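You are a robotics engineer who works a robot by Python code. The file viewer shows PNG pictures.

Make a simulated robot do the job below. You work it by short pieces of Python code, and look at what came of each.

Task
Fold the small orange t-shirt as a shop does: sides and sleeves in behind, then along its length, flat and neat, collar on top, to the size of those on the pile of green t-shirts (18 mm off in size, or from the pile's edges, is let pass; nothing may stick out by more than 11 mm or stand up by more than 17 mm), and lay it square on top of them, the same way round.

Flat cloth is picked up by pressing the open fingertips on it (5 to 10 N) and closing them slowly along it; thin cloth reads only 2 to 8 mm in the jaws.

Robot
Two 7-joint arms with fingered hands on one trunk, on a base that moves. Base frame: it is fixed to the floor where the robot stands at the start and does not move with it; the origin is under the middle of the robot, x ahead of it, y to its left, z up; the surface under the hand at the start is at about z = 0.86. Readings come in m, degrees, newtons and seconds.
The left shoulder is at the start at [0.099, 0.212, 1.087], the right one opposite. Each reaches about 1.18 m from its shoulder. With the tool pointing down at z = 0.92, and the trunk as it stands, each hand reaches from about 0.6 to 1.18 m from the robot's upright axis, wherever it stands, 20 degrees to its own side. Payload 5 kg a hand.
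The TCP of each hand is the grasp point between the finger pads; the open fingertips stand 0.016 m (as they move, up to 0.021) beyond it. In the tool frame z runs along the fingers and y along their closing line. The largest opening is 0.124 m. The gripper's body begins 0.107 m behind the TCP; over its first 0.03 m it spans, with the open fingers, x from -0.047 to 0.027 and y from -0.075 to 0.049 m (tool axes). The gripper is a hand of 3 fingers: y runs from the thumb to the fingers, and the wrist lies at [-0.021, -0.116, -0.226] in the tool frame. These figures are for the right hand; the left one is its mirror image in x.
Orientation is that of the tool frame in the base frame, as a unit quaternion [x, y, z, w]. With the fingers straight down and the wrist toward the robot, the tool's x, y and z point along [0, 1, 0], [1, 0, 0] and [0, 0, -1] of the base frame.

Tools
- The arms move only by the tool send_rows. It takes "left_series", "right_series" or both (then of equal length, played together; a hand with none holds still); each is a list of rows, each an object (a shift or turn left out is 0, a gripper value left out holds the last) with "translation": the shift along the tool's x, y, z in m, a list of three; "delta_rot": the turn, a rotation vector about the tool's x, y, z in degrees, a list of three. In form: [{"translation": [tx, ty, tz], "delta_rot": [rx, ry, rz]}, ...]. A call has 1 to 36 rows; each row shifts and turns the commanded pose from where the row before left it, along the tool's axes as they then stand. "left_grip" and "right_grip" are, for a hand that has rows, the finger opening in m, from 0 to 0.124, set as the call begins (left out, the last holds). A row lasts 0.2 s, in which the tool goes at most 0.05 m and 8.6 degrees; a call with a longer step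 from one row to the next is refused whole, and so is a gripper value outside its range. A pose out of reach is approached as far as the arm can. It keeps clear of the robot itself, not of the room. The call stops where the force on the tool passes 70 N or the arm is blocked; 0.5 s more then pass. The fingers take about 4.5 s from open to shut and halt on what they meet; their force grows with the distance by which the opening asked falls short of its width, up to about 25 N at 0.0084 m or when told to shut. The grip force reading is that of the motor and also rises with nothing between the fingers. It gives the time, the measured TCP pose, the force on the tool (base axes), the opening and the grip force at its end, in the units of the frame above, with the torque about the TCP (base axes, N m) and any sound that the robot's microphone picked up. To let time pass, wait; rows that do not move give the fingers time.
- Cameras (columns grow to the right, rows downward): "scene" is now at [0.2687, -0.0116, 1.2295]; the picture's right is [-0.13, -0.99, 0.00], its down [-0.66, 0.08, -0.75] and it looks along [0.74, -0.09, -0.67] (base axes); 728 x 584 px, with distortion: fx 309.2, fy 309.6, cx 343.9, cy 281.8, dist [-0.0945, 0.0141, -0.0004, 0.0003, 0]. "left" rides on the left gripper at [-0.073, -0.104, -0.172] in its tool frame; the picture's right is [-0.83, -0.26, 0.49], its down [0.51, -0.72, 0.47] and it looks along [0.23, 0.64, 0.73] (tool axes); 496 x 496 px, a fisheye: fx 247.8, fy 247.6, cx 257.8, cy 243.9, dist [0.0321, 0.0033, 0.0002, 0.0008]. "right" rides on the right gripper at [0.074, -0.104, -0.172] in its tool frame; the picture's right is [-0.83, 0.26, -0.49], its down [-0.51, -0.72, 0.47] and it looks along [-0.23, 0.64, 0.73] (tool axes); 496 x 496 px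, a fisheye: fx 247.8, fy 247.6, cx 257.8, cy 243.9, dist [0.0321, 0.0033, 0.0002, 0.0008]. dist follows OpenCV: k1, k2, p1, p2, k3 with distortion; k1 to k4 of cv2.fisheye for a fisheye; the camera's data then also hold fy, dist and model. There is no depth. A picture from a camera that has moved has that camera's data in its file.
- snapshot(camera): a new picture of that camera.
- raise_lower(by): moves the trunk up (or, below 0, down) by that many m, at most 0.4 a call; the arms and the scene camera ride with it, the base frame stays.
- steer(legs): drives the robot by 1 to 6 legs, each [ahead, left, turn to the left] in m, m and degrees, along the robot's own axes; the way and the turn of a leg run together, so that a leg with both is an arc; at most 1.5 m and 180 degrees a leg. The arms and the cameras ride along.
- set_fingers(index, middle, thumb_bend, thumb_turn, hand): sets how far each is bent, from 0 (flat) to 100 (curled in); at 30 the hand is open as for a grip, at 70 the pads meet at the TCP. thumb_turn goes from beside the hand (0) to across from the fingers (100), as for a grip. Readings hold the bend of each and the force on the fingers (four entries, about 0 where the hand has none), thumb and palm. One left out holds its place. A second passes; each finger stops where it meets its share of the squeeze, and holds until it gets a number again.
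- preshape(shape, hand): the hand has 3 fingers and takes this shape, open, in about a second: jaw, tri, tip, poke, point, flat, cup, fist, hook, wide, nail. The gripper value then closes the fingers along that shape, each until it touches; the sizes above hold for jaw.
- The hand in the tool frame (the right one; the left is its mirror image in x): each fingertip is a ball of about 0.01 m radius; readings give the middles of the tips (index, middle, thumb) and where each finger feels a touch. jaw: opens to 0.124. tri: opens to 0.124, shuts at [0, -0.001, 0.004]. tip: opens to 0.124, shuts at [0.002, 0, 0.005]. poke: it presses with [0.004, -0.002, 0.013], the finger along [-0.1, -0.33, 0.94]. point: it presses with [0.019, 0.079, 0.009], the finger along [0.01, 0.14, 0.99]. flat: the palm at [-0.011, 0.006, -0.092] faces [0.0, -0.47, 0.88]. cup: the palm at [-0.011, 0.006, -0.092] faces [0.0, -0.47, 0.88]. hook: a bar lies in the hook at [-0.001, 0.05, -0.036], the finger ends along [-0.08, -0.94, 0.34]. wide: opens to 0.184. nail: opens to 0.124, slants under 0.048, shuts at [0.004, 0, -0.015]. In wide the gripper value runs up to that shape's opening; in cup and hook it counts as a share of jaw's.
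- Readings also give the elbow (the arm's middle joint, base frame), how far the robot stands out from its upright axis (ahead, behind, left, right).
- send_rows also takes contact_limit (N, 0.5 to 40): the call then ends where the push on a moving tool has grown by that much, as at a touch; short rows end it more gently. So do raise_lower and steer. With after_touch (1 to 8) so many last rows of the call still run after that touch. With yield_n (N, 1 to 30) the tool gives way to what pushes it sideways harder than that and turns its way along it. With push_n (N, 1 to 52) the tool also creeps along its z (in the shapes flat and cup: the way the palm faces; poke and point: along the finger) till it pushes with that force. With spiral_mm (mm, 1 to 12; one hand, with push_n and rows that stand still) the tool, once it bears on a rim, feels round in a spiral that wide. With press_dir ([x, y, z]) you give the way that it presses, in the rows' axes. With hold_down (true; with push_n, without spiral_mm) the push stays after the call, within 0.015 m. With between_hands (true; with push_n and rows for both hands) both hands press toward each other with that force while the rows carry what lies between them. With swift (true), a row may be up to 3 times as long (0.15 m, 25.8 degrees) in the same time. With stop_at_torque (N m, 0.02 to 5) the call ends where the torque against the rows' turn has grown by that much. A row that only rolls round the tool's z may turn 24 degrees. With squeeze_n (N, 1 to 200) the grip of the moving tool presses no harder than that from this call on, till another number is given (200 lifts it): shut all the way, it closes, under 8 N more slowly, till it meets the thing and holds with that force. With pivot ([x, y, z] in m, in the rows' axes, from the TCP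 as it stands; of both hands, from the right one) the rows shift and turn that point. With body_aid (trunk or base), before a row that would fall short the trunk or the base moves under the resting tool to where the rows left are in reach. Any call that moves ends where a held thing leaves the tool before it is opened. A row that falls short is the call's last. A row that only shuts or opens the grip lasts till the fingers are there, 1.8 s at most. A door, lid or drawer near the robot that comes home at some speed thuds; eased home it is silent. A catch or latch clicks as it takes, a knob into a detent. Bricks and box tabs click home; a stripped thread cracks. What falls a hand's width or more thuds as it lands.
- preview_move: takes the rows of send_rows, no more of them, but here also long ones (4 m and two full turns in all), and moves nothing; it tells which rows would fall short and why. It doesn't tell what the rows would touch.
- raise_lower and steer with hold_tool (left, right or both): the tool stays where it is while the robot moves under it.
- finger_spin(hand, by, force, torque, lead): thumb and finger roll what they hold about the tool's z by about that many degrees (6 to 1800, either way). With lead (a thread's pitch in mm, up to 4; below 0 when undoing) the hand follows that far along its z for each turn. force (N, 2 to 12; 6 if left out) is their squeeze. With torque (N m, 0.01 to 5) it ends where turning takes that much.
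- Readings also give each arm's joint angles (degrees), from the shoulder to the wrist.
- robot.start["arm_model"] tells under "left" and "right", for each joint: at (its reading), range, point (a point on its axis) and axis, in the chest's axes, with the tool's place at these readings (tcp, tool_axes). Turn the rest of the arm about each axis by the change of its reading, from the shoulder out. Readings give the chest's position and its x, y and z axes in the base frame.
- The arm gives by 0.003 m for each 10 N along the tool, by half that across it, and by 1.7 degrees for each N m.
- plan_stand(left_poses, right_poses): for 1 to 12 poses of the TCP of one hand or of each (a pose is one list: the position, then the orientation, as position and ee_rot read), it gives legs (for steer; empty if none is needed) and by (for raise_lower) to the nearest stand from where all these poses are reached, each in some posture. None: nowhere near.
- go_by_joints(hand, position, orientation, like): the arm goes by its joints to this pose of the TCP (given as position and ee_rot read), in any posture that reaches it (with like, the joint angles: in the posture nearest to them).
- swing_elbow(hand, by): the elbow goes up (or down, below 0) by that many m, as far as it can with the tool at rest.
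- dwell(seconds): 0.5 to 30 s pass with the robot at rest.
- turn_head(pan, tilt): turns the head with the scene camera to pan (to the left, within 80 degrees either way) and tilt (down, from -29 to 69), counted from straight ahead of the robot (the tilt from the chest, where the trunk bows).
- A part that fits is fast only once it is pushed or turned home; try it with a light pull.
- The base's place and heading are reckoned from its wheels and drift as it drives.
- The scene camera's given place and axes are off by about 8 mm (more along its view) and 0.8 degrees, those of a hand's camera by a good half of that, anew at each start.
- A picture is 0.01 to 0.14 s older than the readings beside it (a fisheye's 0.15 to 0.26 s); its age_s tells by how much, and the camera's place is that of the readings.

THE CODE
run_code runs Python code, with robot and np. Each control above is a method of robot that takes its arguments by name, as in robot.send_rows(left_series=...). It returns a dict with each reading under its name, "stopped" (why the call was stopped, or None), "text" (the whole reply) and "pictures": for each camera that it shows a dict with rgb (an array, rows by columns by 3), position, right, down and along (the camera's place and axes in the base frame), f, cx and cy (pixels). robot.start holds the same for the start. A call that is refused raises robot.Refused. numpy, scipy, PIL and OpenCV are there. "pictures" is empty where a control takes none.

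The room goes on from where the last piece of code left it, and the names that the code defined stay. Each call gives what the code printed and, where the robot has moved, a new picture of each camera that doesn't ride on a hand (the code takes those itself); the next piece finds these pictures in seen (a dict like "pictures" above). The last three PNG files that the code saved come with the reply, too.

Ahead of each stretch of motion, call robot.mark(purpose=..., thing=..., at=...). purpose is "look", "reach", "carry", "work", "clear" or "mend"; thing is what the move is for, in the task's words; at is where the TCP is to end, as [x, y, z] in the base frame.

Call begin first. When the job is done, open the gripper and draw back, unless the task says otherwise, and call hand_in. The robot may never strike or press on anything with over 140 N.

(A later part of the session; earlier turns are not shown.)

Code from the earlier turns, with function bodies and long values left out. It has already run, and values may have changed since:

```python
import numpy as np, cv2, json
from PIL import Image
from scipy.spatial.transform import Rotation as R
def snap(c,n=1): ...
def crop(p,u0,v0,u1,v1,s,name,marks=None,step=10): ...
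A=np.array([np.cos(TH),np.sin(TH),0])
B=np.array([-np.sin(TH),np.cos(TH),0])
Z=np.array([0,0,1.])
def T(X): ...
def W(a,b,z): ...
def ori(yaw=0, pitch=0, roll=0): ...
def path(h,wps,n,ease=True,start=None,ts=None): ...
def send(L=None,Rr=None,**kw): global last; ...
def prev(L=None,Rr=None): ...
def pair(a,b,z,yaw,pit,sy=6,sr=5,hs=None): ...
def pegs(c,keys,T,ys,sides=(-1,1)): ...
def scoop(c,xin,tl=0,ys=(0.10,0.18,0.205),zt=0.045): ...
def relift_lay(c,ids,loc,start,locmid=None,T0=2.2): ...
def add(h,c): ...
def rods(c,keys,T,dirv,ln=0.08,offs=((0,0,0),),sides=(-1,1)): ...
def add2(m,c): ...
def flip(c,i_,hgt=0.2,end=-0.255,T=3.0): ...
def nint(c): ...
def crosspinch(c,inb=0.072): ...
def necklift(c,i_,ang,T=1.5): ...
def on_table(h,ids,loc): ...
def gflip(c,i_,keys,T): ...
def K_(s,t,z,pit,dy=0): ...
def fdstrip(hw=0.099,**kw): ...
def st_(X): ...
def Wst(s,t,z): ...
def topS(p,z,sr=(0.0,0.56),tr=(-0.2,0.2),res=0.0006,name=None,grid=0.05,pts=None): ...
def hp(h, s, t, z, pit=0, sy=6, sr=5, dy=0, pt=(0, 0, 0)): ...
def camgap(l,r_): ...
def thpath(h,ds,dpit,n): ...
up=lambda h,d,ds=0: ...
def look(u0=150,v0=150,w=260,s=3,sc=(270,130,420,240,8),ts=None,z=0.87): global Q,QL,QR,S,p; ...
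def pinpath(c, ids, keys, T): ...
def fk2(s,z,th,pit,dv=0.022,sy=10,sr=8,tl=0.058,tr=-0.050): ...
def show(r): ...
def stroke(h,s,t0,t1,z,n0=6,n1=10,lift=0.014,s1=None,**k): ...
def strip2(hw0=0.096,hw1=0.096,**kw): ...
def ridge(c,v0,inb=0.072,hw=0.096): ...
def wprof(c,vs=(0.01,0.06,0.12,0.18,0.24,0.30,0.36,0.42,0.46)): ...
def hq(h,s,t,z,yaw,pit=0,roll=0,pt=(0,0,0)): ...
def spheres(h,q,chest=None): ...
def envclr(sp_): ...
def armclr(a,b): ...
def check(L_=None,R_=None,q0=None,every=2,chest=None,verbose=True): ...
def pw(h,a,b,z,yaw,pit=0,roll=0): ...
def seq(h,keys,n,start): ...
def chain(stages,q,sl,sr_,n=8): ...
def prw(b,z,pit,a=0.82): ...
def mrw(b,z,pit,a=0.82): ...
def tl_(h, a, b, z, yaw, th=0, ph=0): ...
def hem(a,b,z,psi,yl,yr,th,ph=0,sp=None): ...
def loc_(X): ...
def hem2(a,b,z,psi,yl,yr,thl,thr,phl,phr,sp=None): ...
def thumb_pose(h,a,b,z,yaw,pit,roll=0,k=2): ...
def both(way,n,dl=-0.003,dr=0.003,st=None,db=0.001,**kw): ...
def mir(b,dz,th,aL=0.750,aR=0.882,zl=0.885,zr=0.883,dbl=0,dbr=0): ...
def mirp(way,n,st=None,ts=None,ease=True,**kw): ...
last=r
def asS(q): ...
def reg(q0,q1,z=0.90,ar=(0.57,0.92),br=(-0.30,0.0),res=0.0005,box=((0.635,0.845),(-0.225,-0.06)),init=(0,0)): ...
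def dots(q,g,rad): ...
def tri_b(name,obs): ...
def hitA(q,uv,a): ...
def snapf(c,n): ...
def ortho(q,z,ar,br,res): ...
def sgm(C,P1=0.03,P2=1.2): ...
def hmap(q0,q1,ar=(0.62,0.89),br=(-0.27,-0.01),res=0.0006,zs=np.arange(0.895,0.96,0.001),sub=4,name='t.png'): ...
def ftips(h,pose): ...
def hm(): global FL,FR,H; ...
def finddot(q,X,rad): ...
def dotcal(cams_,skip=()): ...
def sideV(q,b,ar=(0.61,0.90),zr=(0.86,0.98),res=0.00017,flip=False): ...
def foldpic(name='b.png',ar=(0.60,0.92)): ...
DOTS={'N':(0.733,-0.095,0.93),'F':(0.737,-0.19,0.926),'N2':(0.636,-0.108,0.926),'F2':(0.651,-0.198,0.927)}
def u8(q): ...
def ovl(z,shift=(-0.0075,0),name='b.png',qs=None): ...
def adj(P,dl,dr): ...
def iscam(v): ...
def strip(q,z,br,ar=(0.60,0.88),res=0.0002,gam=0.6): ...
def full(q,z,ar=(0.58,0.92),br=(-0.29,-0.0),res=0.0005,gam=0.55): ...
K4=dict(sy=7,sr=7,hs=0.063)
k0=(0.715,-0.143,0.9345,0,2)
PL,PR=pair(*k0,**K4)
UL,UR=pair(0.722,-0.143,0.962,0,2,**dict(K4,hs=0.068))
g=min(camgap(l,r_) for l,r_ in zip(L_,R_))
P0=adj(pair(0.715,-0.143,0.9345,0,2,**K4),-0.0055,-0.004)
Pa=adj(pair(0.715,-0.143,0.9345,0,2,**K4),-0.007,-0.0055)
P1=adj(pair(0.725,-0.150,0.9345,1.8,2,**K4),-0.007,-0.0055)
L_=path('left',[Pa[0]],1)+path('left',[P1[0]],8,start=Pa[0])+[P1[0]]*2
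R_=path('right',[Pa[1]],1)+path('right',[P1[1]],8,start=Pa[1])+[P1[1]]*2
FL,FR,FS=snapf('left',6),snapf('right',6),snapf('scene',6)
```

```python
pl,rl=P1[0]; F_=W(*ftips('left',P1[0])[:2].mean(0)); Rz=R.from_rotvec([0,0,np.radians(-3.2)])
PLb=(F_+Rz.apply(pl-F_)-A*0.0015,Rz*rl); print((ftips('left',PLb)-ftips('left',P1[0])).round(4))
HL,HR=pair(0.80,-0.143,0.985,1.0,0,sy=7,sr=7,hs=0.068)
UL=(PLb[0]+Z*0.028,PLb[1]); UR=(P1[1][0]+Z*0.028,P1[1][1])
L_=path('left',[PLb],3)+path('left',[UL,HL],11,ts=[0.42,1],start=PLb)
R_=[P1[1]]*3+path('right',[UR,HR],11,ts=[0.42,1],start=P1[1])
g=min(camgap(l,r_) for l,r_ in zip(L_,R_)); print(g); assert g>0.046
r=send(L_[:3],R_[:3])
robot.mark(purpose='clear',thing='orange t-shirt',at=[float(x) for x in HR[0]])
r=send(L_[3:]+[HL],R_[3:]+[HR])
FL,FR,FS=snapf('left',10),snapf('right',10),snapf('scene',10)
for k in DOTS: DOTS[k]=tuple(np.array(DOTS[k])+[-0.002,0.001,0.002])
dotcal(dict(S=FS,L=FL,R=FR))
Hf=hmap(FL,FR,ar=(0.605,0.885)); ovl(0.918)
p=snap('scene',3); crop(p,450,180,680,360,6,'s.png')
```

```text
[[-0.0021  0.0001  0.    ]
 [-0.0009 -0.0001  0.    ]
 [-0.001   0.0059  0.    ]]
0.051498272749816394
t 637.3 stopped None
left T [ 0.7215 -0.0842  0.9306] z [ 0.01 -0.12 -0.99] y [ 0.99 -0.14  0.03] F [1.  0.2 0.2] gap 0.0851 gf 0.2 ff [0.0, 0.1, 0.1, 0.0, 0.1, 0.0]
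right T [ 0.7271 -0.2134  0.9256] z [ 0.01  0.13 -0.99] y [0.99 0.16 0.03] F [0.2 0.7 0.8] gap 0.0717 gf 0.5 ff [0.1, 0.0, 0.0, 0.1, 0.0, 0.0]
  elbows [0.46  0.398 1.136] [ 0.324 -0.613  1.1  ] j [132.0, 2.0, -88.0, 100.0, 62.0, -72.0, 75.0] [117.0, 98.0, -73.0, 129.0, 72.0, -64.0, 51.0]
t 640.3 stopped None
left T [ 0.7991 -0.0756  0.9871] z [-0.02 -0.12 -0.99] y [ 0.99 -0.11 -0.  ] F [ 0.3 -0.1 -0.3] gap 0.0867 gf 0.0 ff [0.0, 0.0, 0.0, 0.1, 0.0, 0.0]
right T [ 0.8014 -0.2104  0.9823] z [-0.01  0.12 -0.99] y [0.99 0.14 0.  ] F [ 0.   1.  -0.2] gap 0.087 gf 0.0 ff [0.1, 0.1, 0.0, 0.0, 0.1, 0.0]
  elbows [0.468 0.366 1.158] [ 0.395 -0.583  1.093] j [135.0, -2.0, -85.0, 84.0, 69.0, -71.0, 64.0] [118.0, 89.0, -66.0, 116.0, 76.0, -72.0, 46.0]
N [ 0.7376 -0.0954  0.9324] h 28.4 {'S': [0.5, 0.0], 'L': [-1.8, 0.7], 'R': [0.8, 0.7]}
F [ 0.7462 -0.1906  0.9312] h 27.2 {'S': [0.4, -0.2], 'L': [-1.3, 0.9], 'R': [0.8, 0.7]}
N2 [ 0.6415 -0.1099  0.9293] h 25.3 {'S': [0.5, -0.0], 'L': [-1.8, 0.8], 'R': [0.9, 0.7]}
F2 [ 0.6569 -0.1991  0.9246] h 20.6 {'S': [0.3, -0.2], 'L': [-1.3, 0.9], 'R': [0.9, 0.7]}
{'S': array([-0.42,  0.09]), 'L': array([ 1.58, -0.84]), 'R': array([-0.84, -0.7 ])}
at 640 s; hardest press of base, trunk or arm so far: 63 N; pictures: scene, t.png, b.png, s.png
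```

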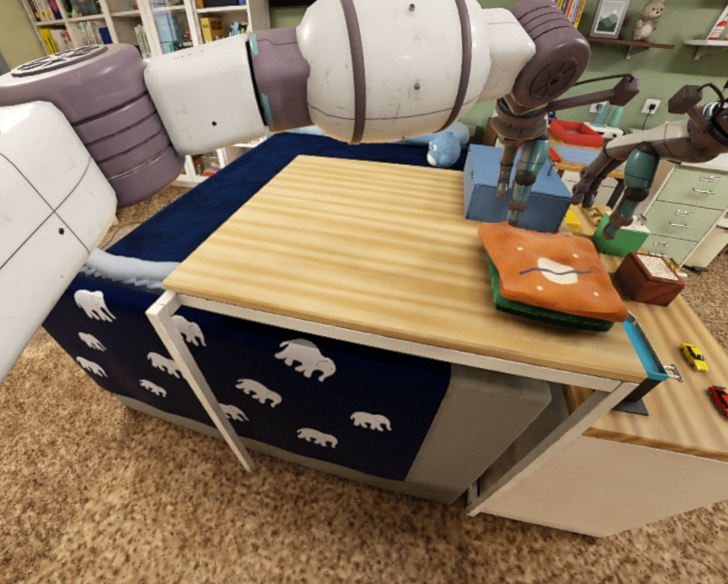

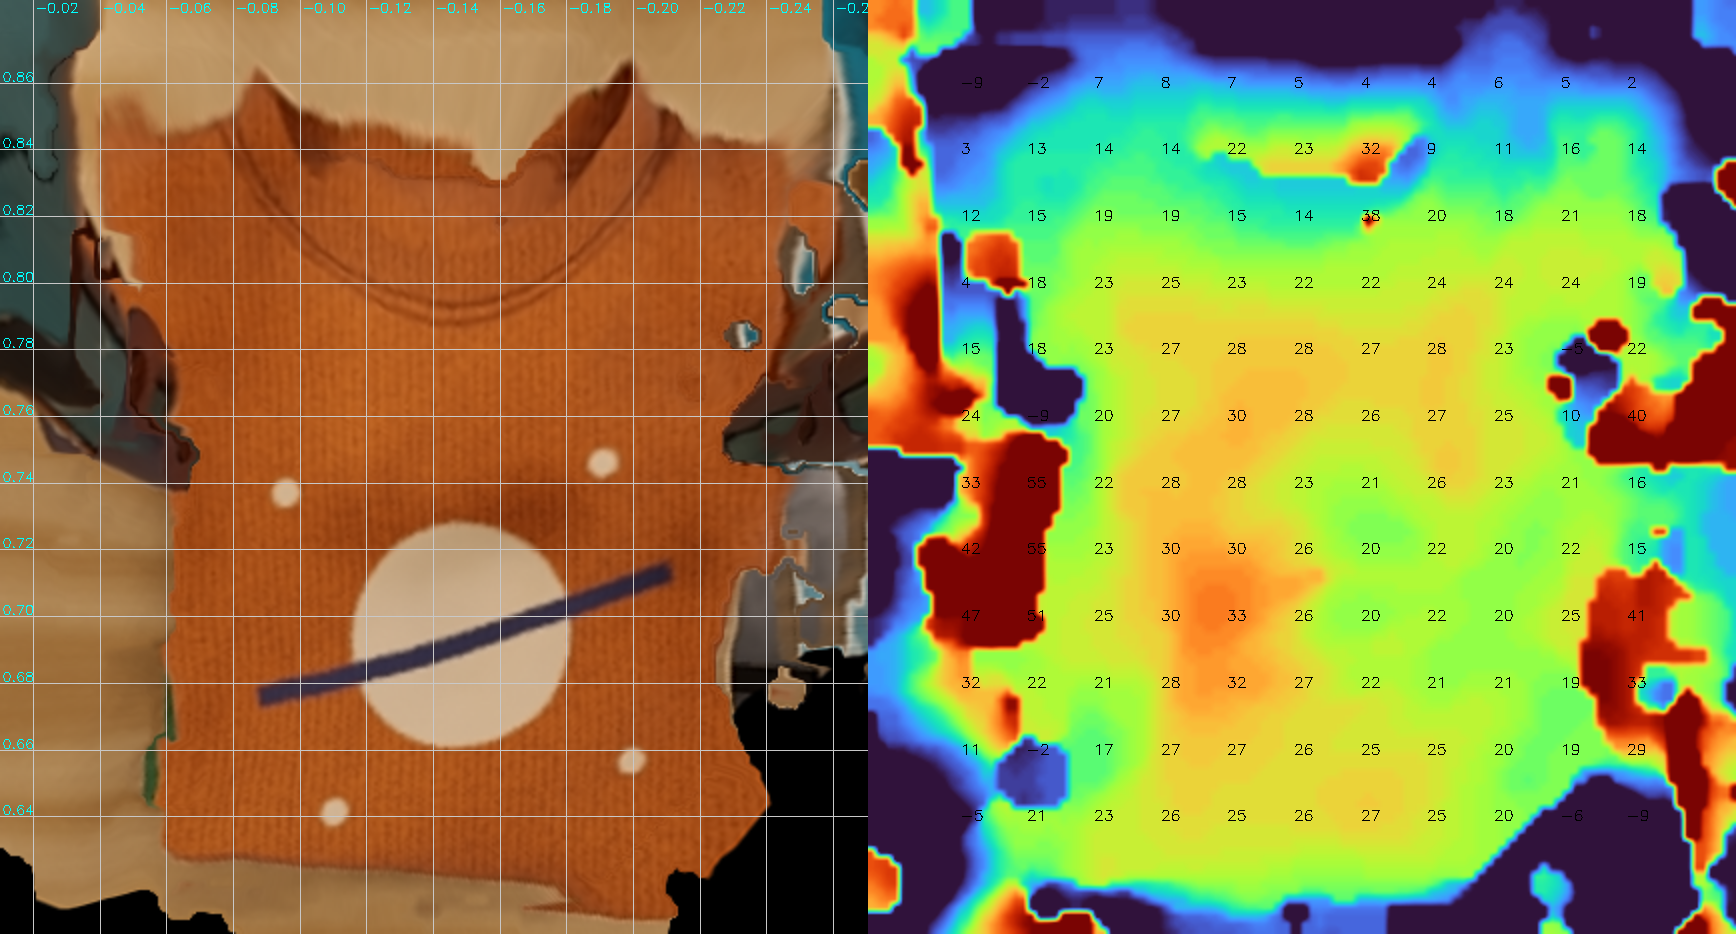

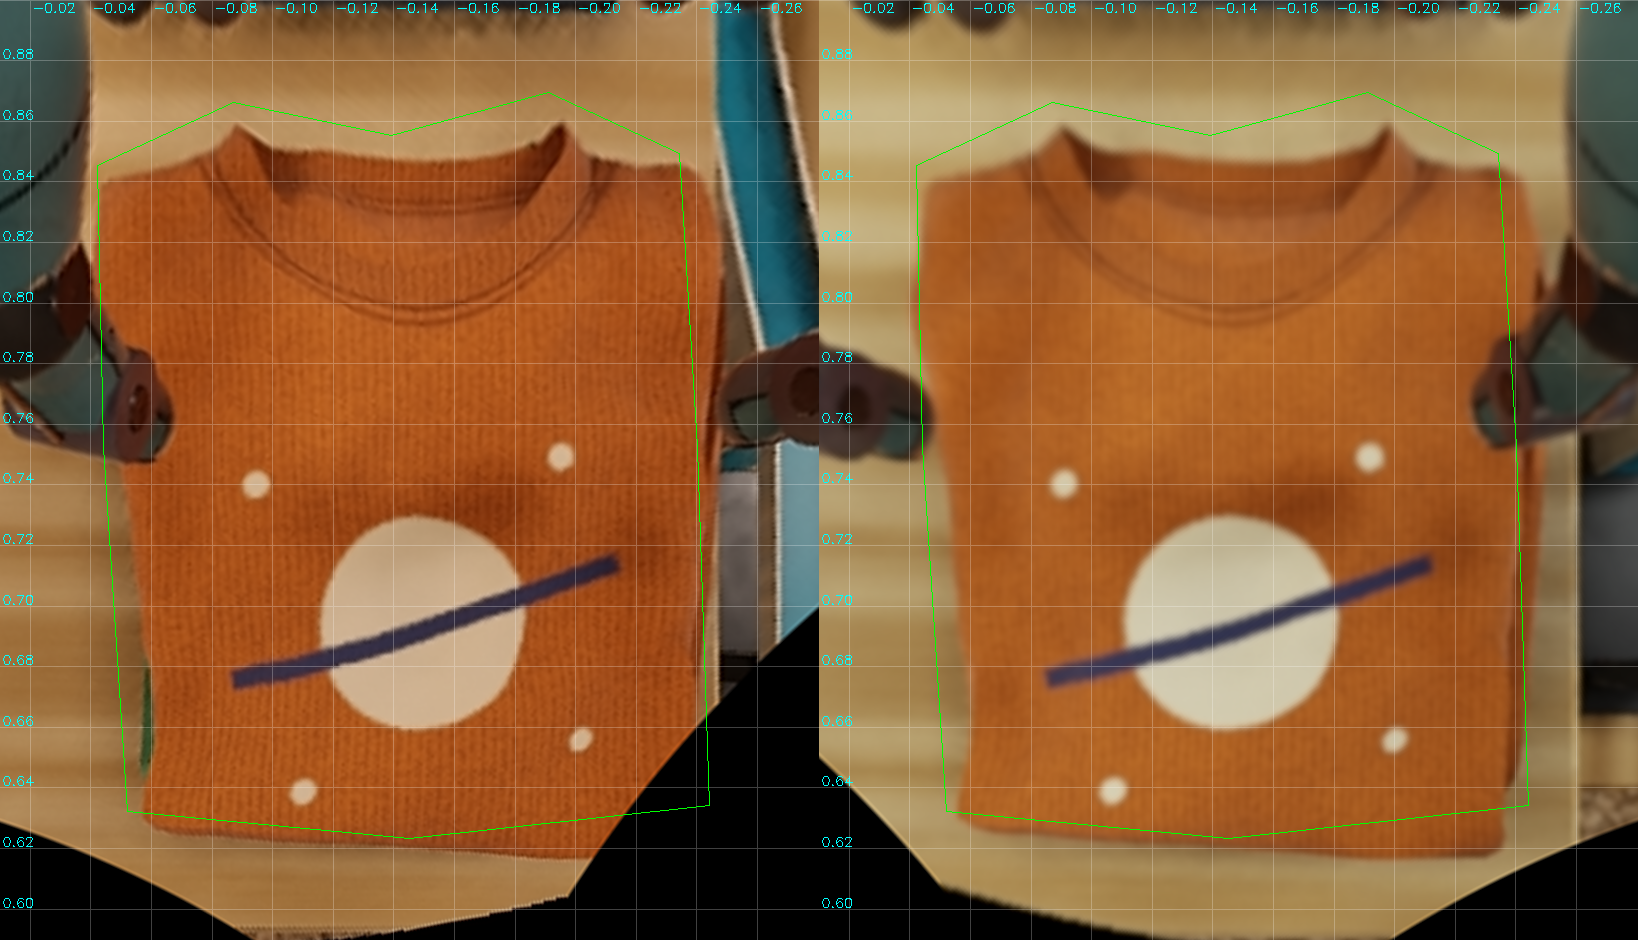

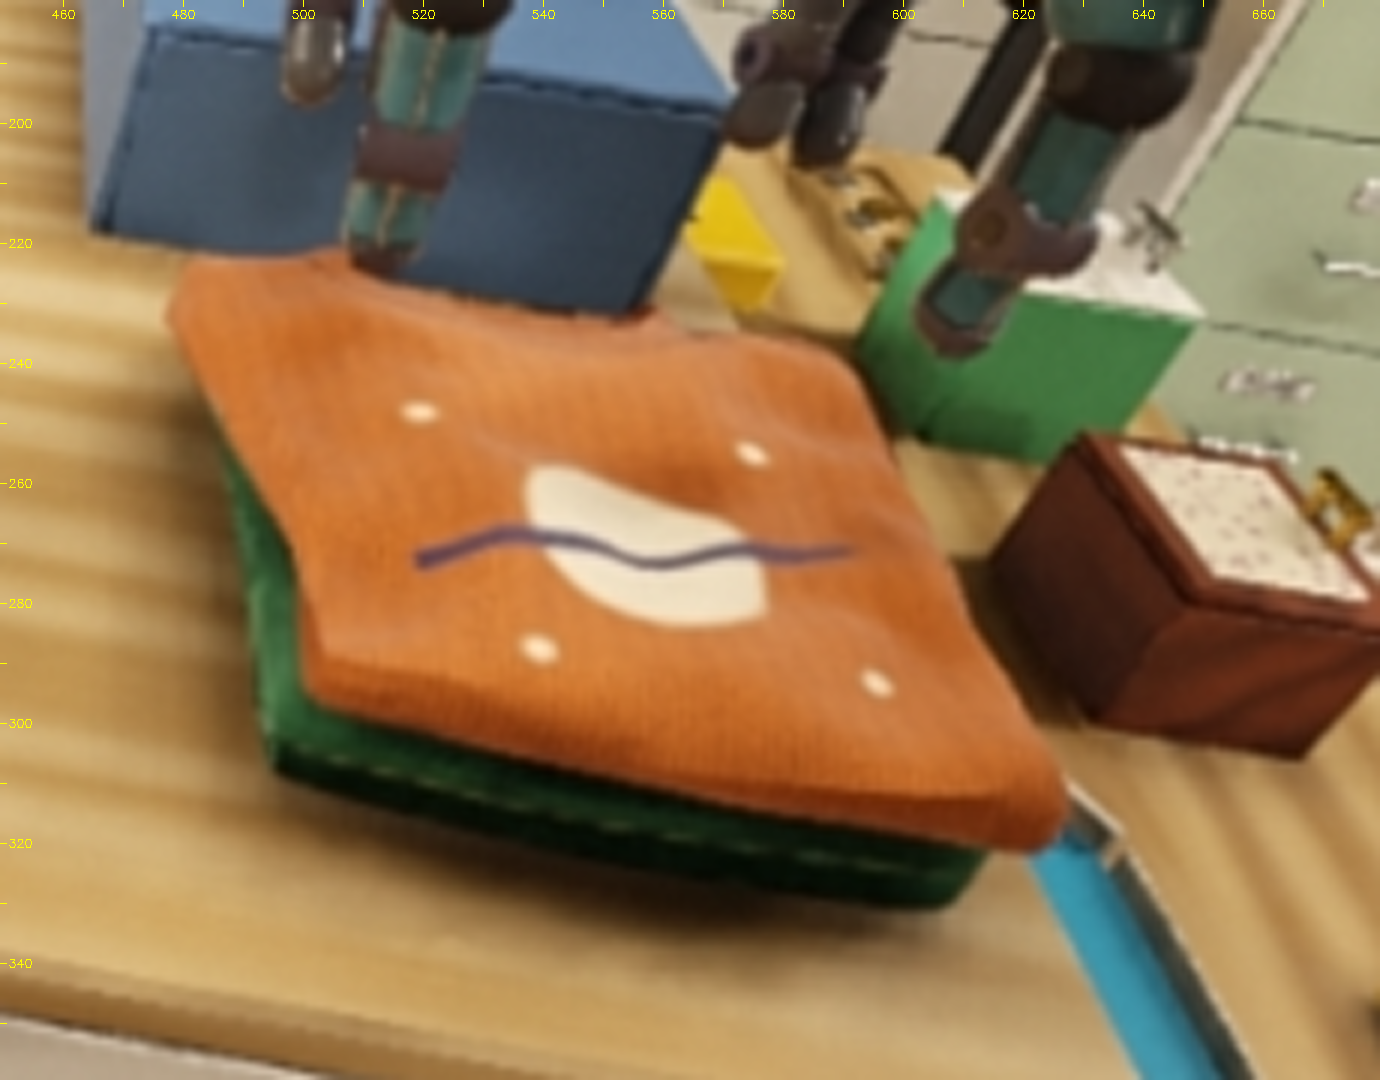

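```python
PO=dict(S=FS,QL=FL,QR=FR)
K5=dict(sy=7,sr=7,hs=0.066)
PL,PR=adj(pair(0.738,-0.142,0.9345,0,1.5,**K5),-0.007,-0.006)
def moved(h,P,df,dt):
    f=ftips(h,P); F0=f[:2,:2].mean(0); T0=f[2,:2]; F1=F0+df; T1=T0+dt
    ang=np.arctan2(*(F1-T1)[::-1])-np.arctan2(*(F0-T0)[::-1]); Rz=R.from_rotvec([0,0,ang])
    c0=W(*(F0+T0)/2,0); c1=W(*(F1+T1)/2,0)
    return (c1+Rz.apply(P[0]-c0),Rz*P[1])
QLe=moved('left',PL,np.array([0.003,-0.0075]),np.array([0.003,0.004]))
QRe=moved('right',PR,np.array([0.006,-0.008]),np.array([0.006,-0.007]))
for h,a_,b_ in (('left',PL,QLe),('right',PR,QRe)): print(h,ftips(h,a_).round(4).tolist(),(ftips(h,b_)-ftips(h,a_)).round(4).tolist())
print(camgap(PL,PR),camgap(QLe,QRe))
UL=(PL[0]+Z*0.028+A*0.004,PL[1]); UR=(PR[0]+Z*0.028+A*0.004,PR[1])
L_=path('left',[UL,PL],12,ts=[0.55,1]); R_=path('right',[UR,PR],12,ts=[0.55,1])
check(L_,R_); g=min(camgap(l,r_) for l,r_ in zip(L_,R_)); print(g); assert g>0.046
robot.mark(purpose='reach',thing='orange t-shirt',at=[float(x) for x in PR[0]])
r=send(L_+[PL]*3,R_+[PR]*3)
look(0,60,436,2,sc=(450,180,680,360,6))
```

```text
left [[0.7895, -0.092, 0.9284], [0.7929, -0.0678, 0.925], [0.6839, -0.0698, 0.925]] [[0.0009, -0.0071, 0.0], [0.0034, -0.0076, 0.0], [0.0038, 0.0038, 0.0]]
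right [[0.7883, -0.1929, 0.9225], [0.7914, -0.2168, 0.9195], [0.6842, -0.2138, 0.9199]] [[0.0062, -0.008, -0.0], [0.0059, -0.008, -0.0], [0.006, -0.007, -0.0]]
0.054362393338914544 0.07142791551405367
check {'arm': (0.011, 'cam-cam', 11), 'left': (0.075, 'thumb-pile', 11), 'right': (0.07, 'thumb-pile', 11)} ikerr 0.0 q [132.0, 2.0, -88.0, 97.0, 62.0, -71.0, 73.0] [115.0, 96.0, -71.0, 128.0, 70.0, -65.0, 54.0]
0.054362393338914586
t 643.7 stopped None
left T [ 0.7379 -0.0761  0.931 ] z [ 0.01 -0.12 -0.99] y [ 0.99 -0.12  0.02] F [0.6 0.2 0.4] gap 0.0861 gf 0.0 ff [0.0, 0.1, 0.0, 0.1, 0.0, 0.0]
right T [ 0.7373 -0.2084  0.9258] z [ 0.01  0.12 -0.99] y [0.99 0.13 0.03] F [0.9 0.8 1. ] gap 0.0838 gf 0.0 ff [0.0, 0.0, 0.0, 0.0, 0.0, 0.1]
  elbows [0.46  0.397 1.138] [ 0.338 -0.608  1.1  ] j [133.0, 2.0, -88.0, 97.0, 63.0, -71.0, 74.0] [113.0, 96.0, -69.0, 128.0, 70.0, -65.0, 54.0]
at 644 s; hardest press of base, trunk or arm so far: 63 N; pictures: scene, a.png, s.png
```

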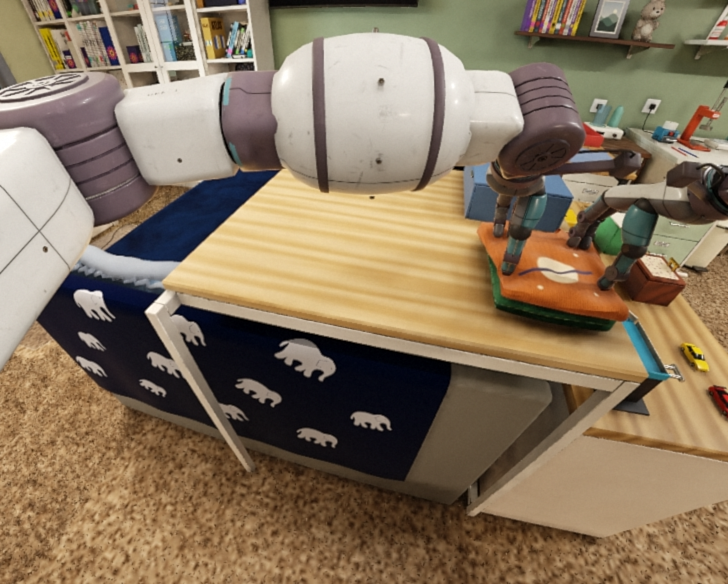

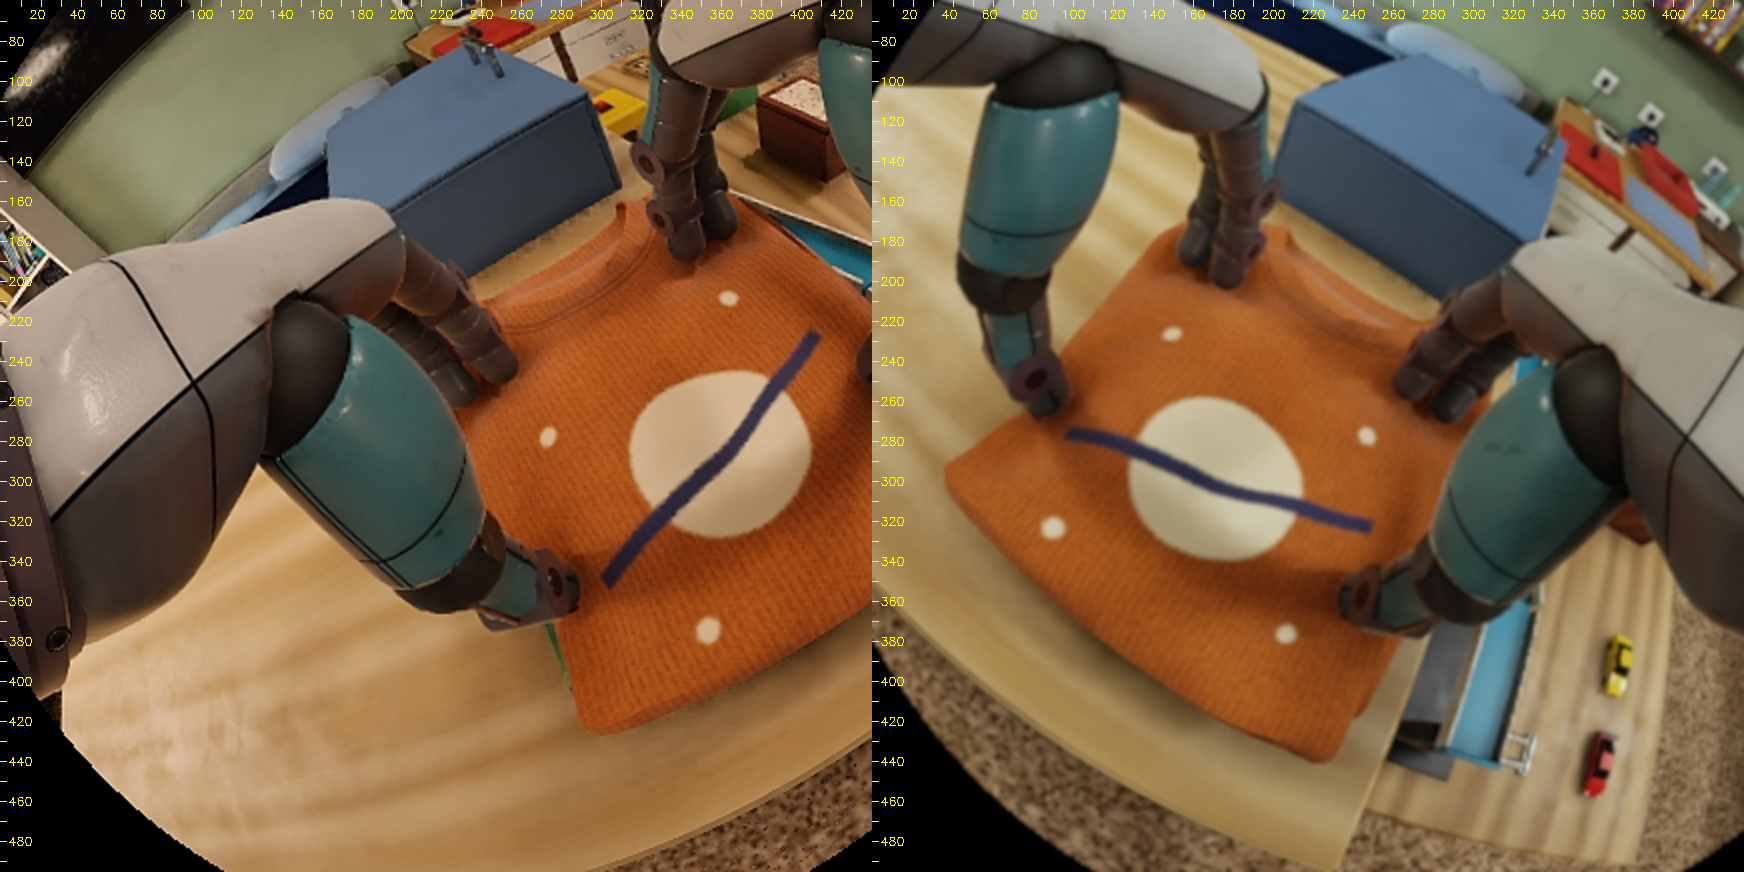

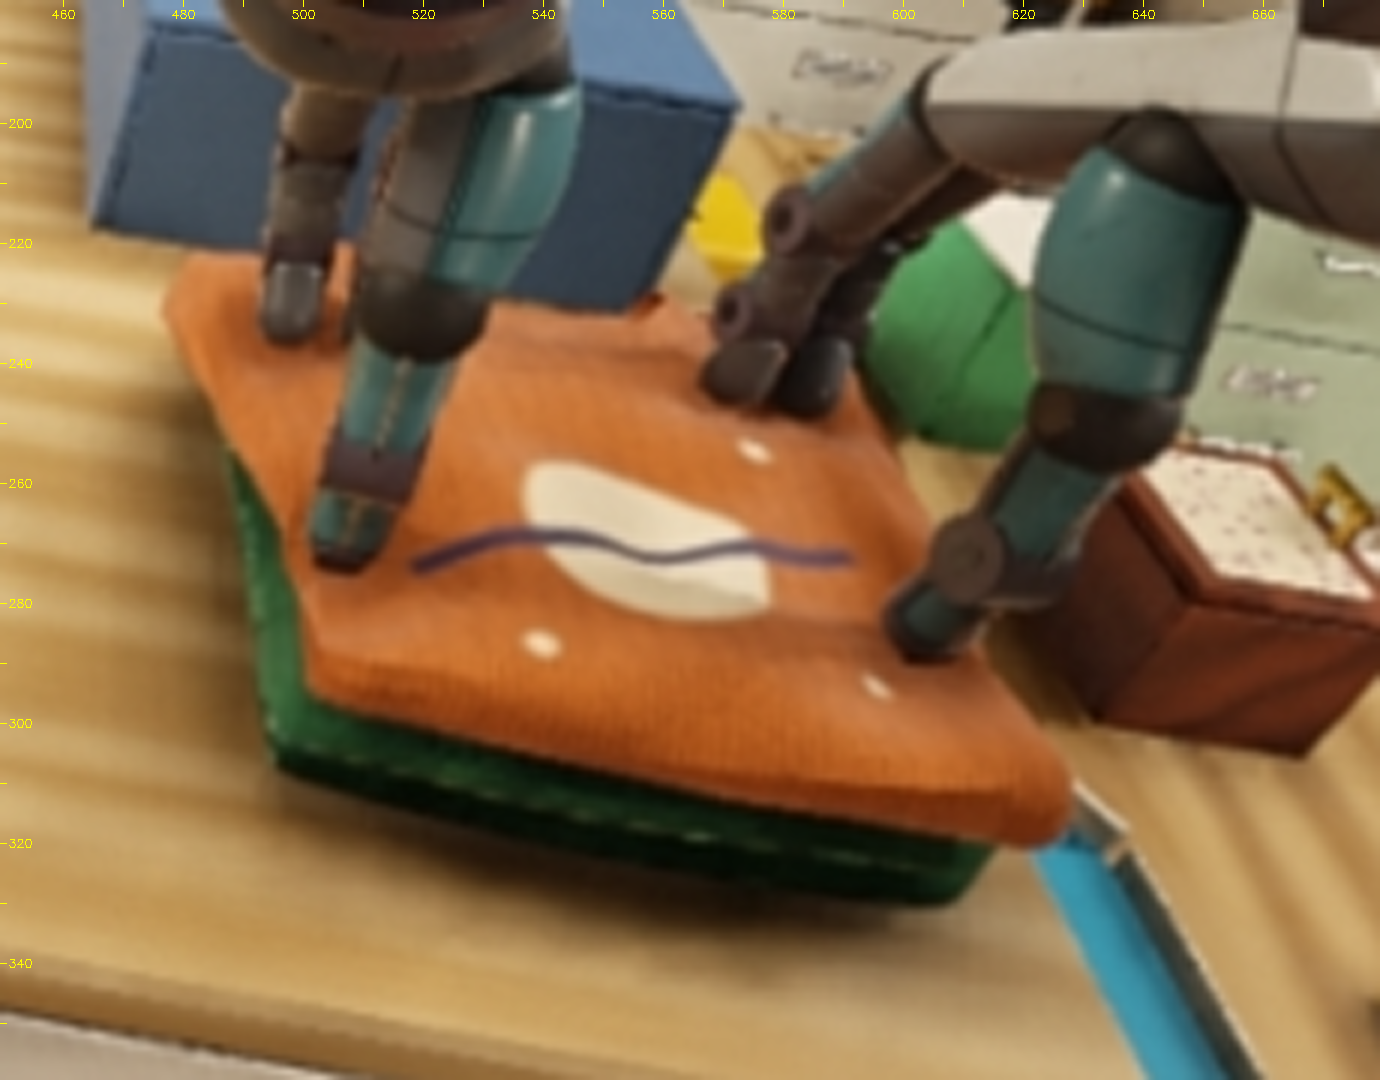

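```python
robot.mark(purpose='work',thing='orange t-shirt',at=[float(x) for x in QRe[0]])
r=send(path('left',[QLe],7)+[QLe]*2,path('right',[QRe],7)+[QRe]*2)
EL,ER=pair(0.80,-0.1445,0.995,0,0,sy=7,sr=3,hs=0.160)
UL=(QLe[0]+Z*0.03,QLe[1]); UR=(QRe[0]+Z*0.03,QRe[1])
L_=path('left',[UL,EL],13,ts=[0.4,1]); R_=path('right',[UR,ER],13,ts=[0.4,1])
check(L_,R_); assert min(camgap(l,r_) for l,r_ in zip(L_,R_))>0.046
robot.mark(purpose='clear',thing='orange t-shirt',at=[float(x) for x in ER[0]])
r=send(L_+[EL],R_+[ER])
FL,FR,FS=snapf('left',10),snapf('right',10),snapf('scene',10)
for k in DOTS: DOTS[k]=tuple(np.array(DOTS[k])+[0.001,-0.002,0.0])
dotcal(dict(S=FS,L=FL,R=FR)); ovl(0.918)
Image.fromarray(np.hstack([strip(FL,0.912,(-0.10,-0.01)),strip(FR,0.912,(-0.29,-0.20))])).save('a.png')
p=snap('scene',3); crop(p,450,180,680,360,6,'s.png')
```

```text
t 646.1 stopped None
left T [ 0.7407 -0.0773  0.9306] z [ 0.   -0.12 -0.99] y [ 0.97 -0.23  0.03] F [0.5 0.9 0.2] gap 0.0864 gf 0.0 ff [0.0, 0.0, 0.0, 0.0, 0.0, 0.0]
right T [ 0.7445 -0.2156  0.9256] z [ 0.01  0.12 -0.99] y [0.99 0.11 0.02] F [-0.1  0.6  0.8] gap 0.0874 gf 0.1 ff [0.0, 0.0, 0.0, 0.0, 0.0, 0.0]
  elbows [0.459 0.403 1.132] [ 0.34  -0.607  1.1  ] j [132.0, 3.0, -88.0, 96.0, 64.0, -68.0, 66.0] [113.0, 96.0, -69.0, 127.0, 70.0, -66.0, 54.0]
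check {'arm': (0.027, 'cam-cam', 0), 'left': (0.078, 'thumb-pile', 0), 'right': (0.074, 'thumb-pile', 0)} ikerr 0.0 q [137.0, 6.0, -86.0, 88.0, 71.0, -72.0, 58.0] [117.0, 95.0, -64.0, 113.0, 79.0, -72.0, 36.0]
t 649.4 stopped None
left T [0.8003 0.0153 0.9971] z [-0.01 -0.05 -1.  ] y [ 0.99 -0.13  0.  ] F [ 0.8  0.2 -0.2] gap 0.0867 gf 0.0 ff [0.0, 0.0, 0.1, 0.0, 0.0, 0.0]
right T [ 0.8    -0.3041  0.9916] z [-0.    0.05 -1.  ] y [0.99 0.12 0.  ] F [0.5 0.4 0. ] gap 0.0877 gf 0.0 ff [0.0, 0.0, 0.0, 0.0, 0.0, 0.0]
  elbows [0.442 0.428 1.173] [ 0.344 -0.606  1.1  ] j [136.0, 6.0, -86.0, 88.0, 71.0, -71.0, 58.0] [120.0, 95.0, -68.0, 113.0, 78.0, -72.0, 36.0]
N [ 0.7386 -0.096   0.9332] h 29.2 {'S': [0.4, -0.4], 'L': [-1.0, 0.5], 'R': [0.1, 0.9]}
F [ 0.7479 -0.1925  0.93  ] h 26.0 {'S': [0.0, -0.5], 'L': [-0.5, 0.4], 'R': [0.2, 1.0]}
N2 missing
F2 [ 0.6578 -0.1986  0.9237] h 19.7 {'S': [-0.6, -0.4], 'R': [0.3, 1.0]}
{'S': array([0.05, 0.43]), 'L': array([ 0.71, -0.49]), 'R': array([-0.22, -0.96])}
at 649 s; hardest press of base, trunk or arm so far: 63 N; pictures: scene, b.png, a.png, s.png
```

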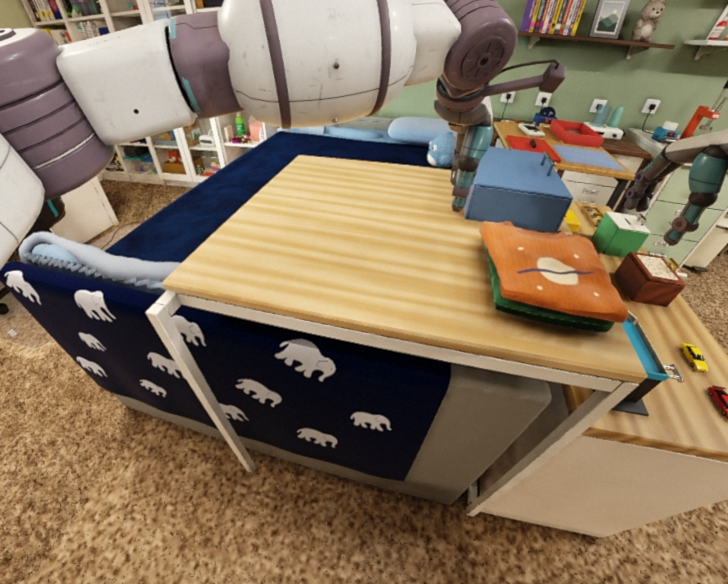

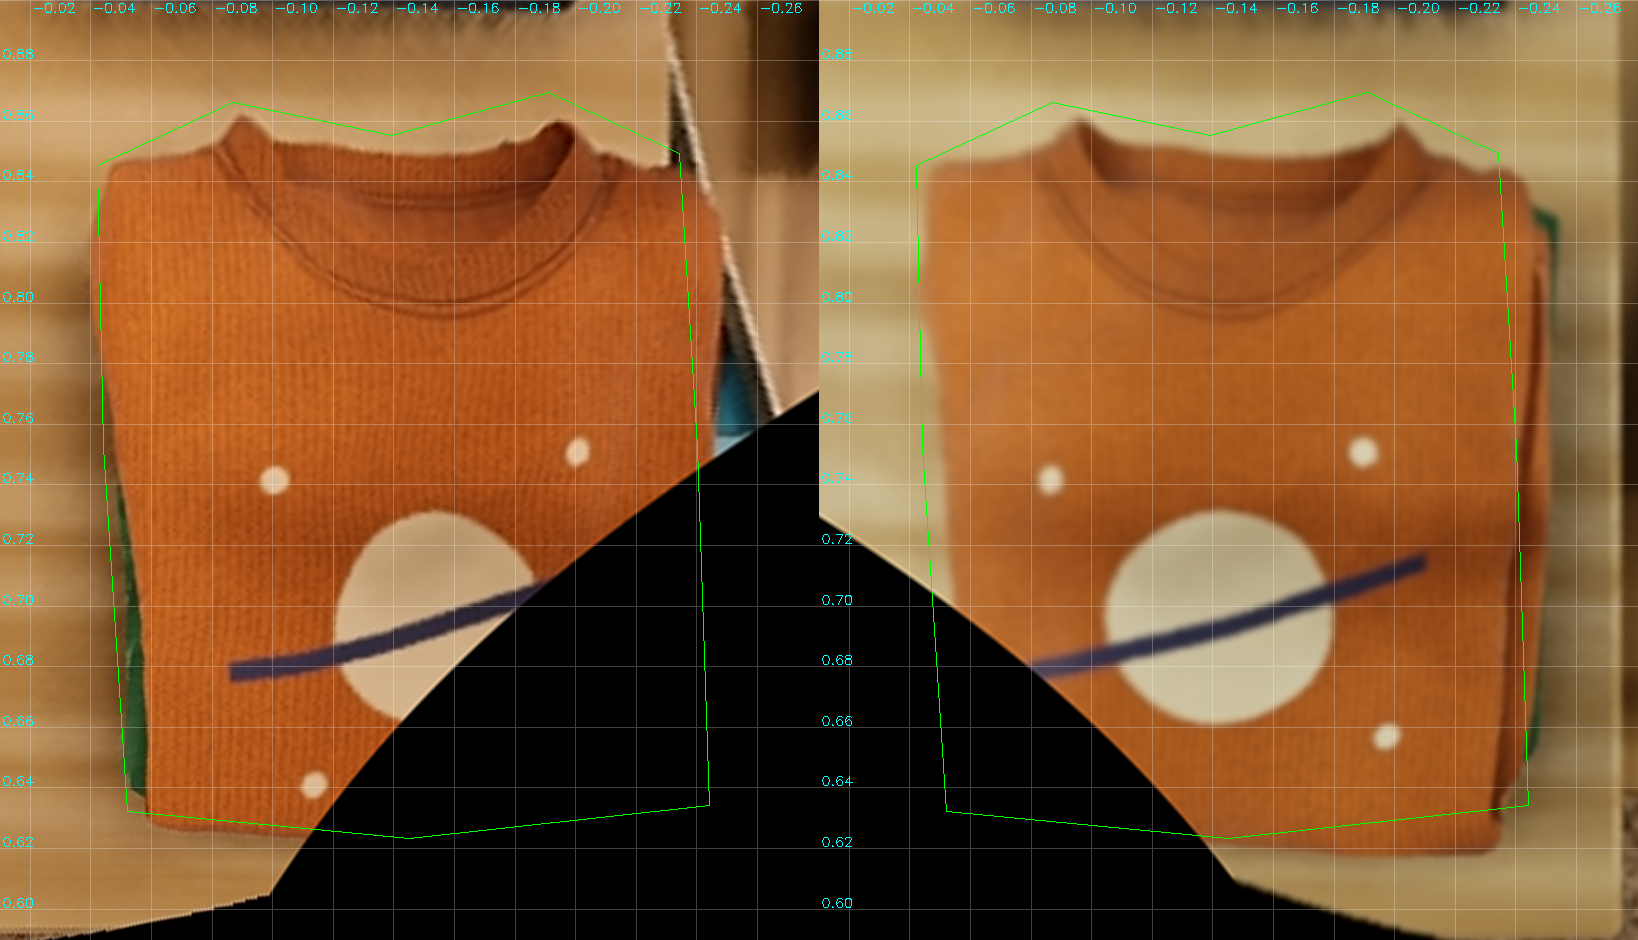

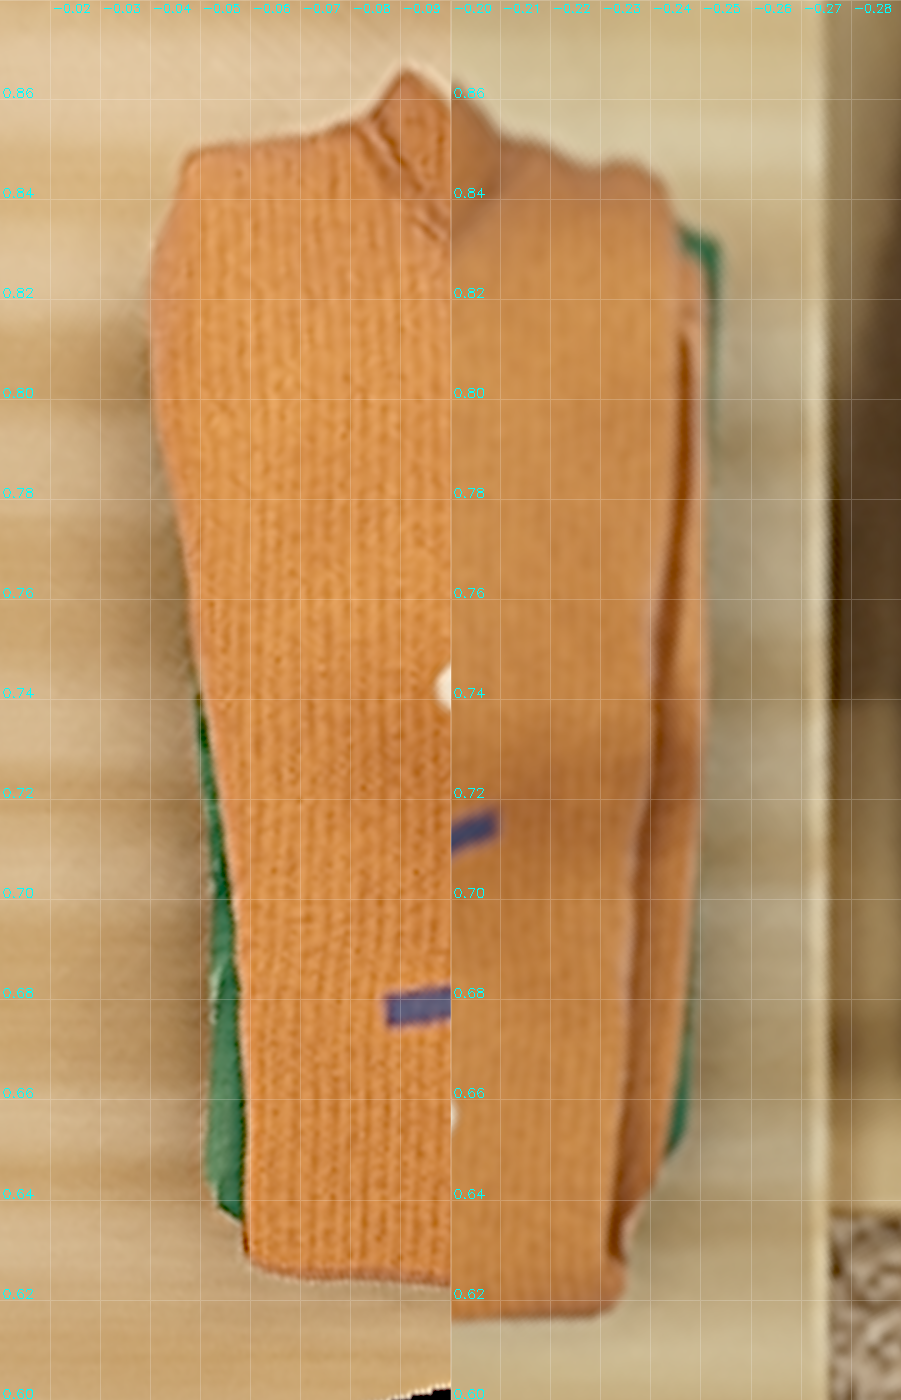

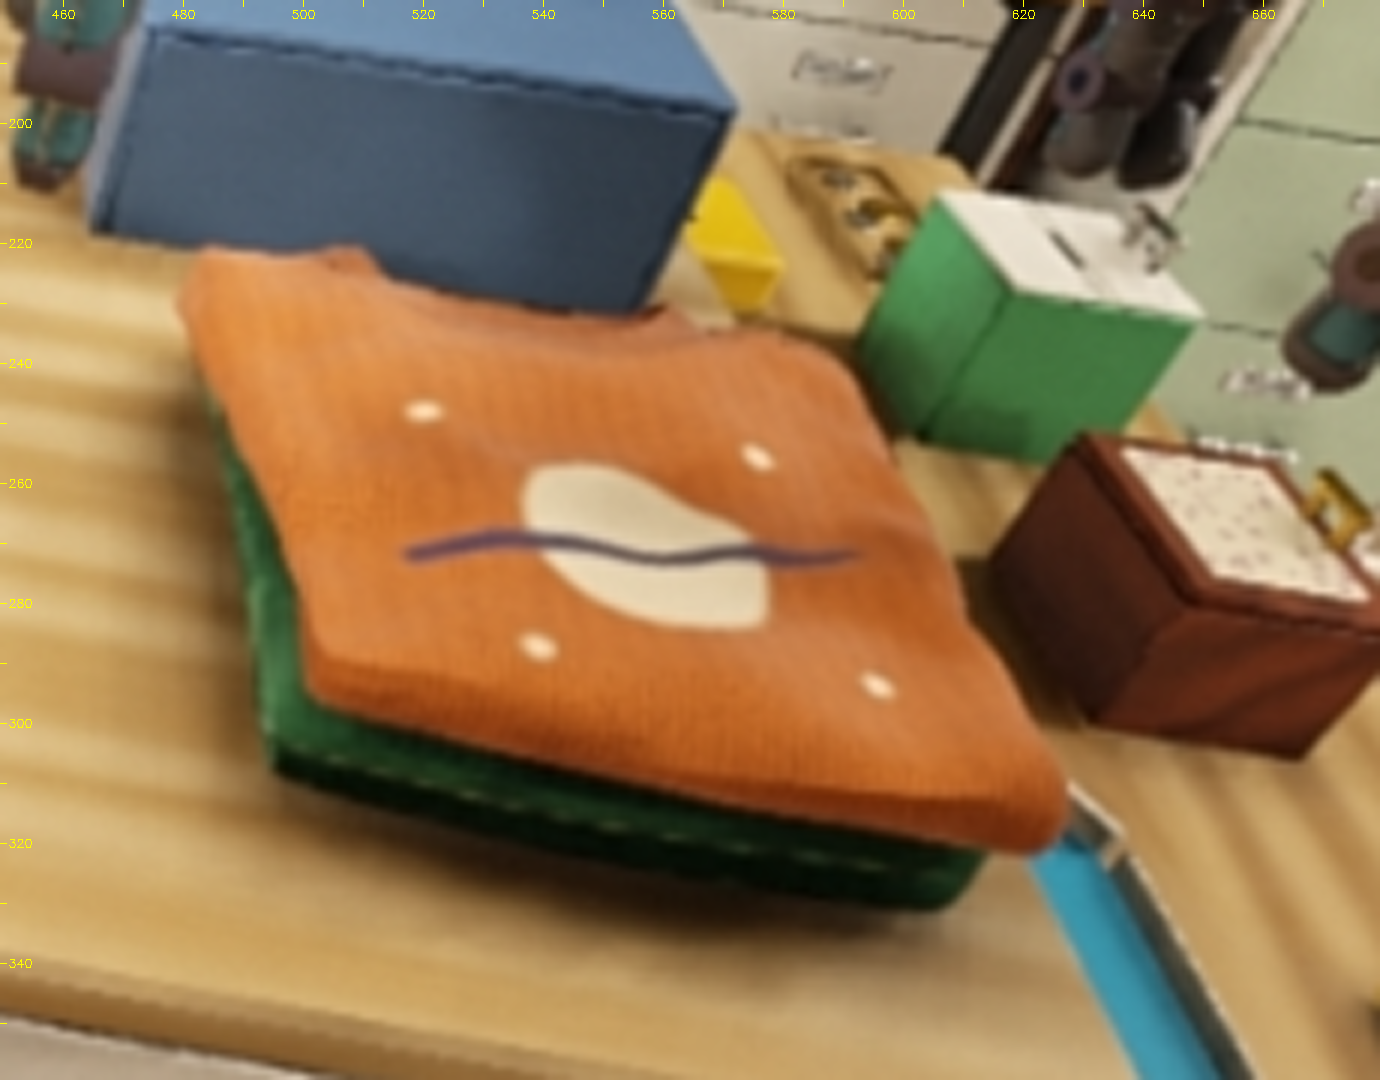

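```python
PP_=dict(S=FS,QL=FL,QR=FR)
def tuckpose(a,b,z,yaw,roll=12,pit=0):
    return (W(a,b,z),ori(yaw,pit)*R.from_rotvec([0,np.radians(roll),0]))
TP=tuckpose(0.703,-0.279,0.922,-13.5)
print(TP[1].as_matrix().T@np.array([A,B,Z]).T)
for x in ([0.0085,0.027,0.008],[-0.016,0.027,0.008],[0,-0.028,0.007]): print(T(TP[0]+TP[1].apply(x)).round(4))
UP=(W(0.712,-0.288,0.955),TP[1])
R_=path('right',[UP,TP],13,ts=[0.62,1])
q=check(None,R_); print([T(x[0]).round(3).tolist() for x in R_])
print(prev(None,R_)['text'])
```

```text
[[ 2.28344023e-01  9.51121305e-01  2.07911691e-01]
 [ 9.72369920e-01 -2.33445364e-01 -1.38777878e-17]
 [ 4.85360203e-02  2.02167074e-01 -9.78147601e-01]]
[ 0.7316 -0.2756  0.9159]
[ 0.726  -0.2989  0.9108]
[ 0.6761 -0.271   0.9152]
check {'arm': (0.165, 'cam-cam', 8), 'left': (0.152, 'thumb-pile', 0), 'right': (0.071, 'thumb-pile', 12)} ikerr 0.0 q [136.0, 6.0, -86.0, 88.0, 71.0, -71.0, 58.0] [118.0, 106.0, -75.0, 133.0, 66.0, -68.0, 72.0]
[[0.79, -0.303, 0.99], [0.778, -0.301, 0.987], [0.763, -0.299, 0.983], [0.749, -0.297, 0.978], [0.736, -0.295, 0.973], [0.724, -0.292, 0.967], [0.716, -0.29, 0.96], [0.711, -0.287, 0.953], [0.708, -0.285, 0.946], [0.705, -0.283, 0.939], [0.704, -0.282, 0.932], [0.703, -0.28, 0.927], [0.703, -0.279, 0.922]]
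every row is in reach
right fingertips at the last pose, as now bent (base frame): [[0.593, -0.548, 0.919], [0.58, -0.566, 0.914], [0.502, -0.492, 0.918]]
every row is in reach
right fingertips at the last pose, as now bent (base frame): [[0.593, -0.548, 0.919], [0.58, -0.566, 0.914], [0.502, -0.492, 0.918]]
at 649 s; hardest press of base, trunk or arm so far: 63 N; pictures: scene
```

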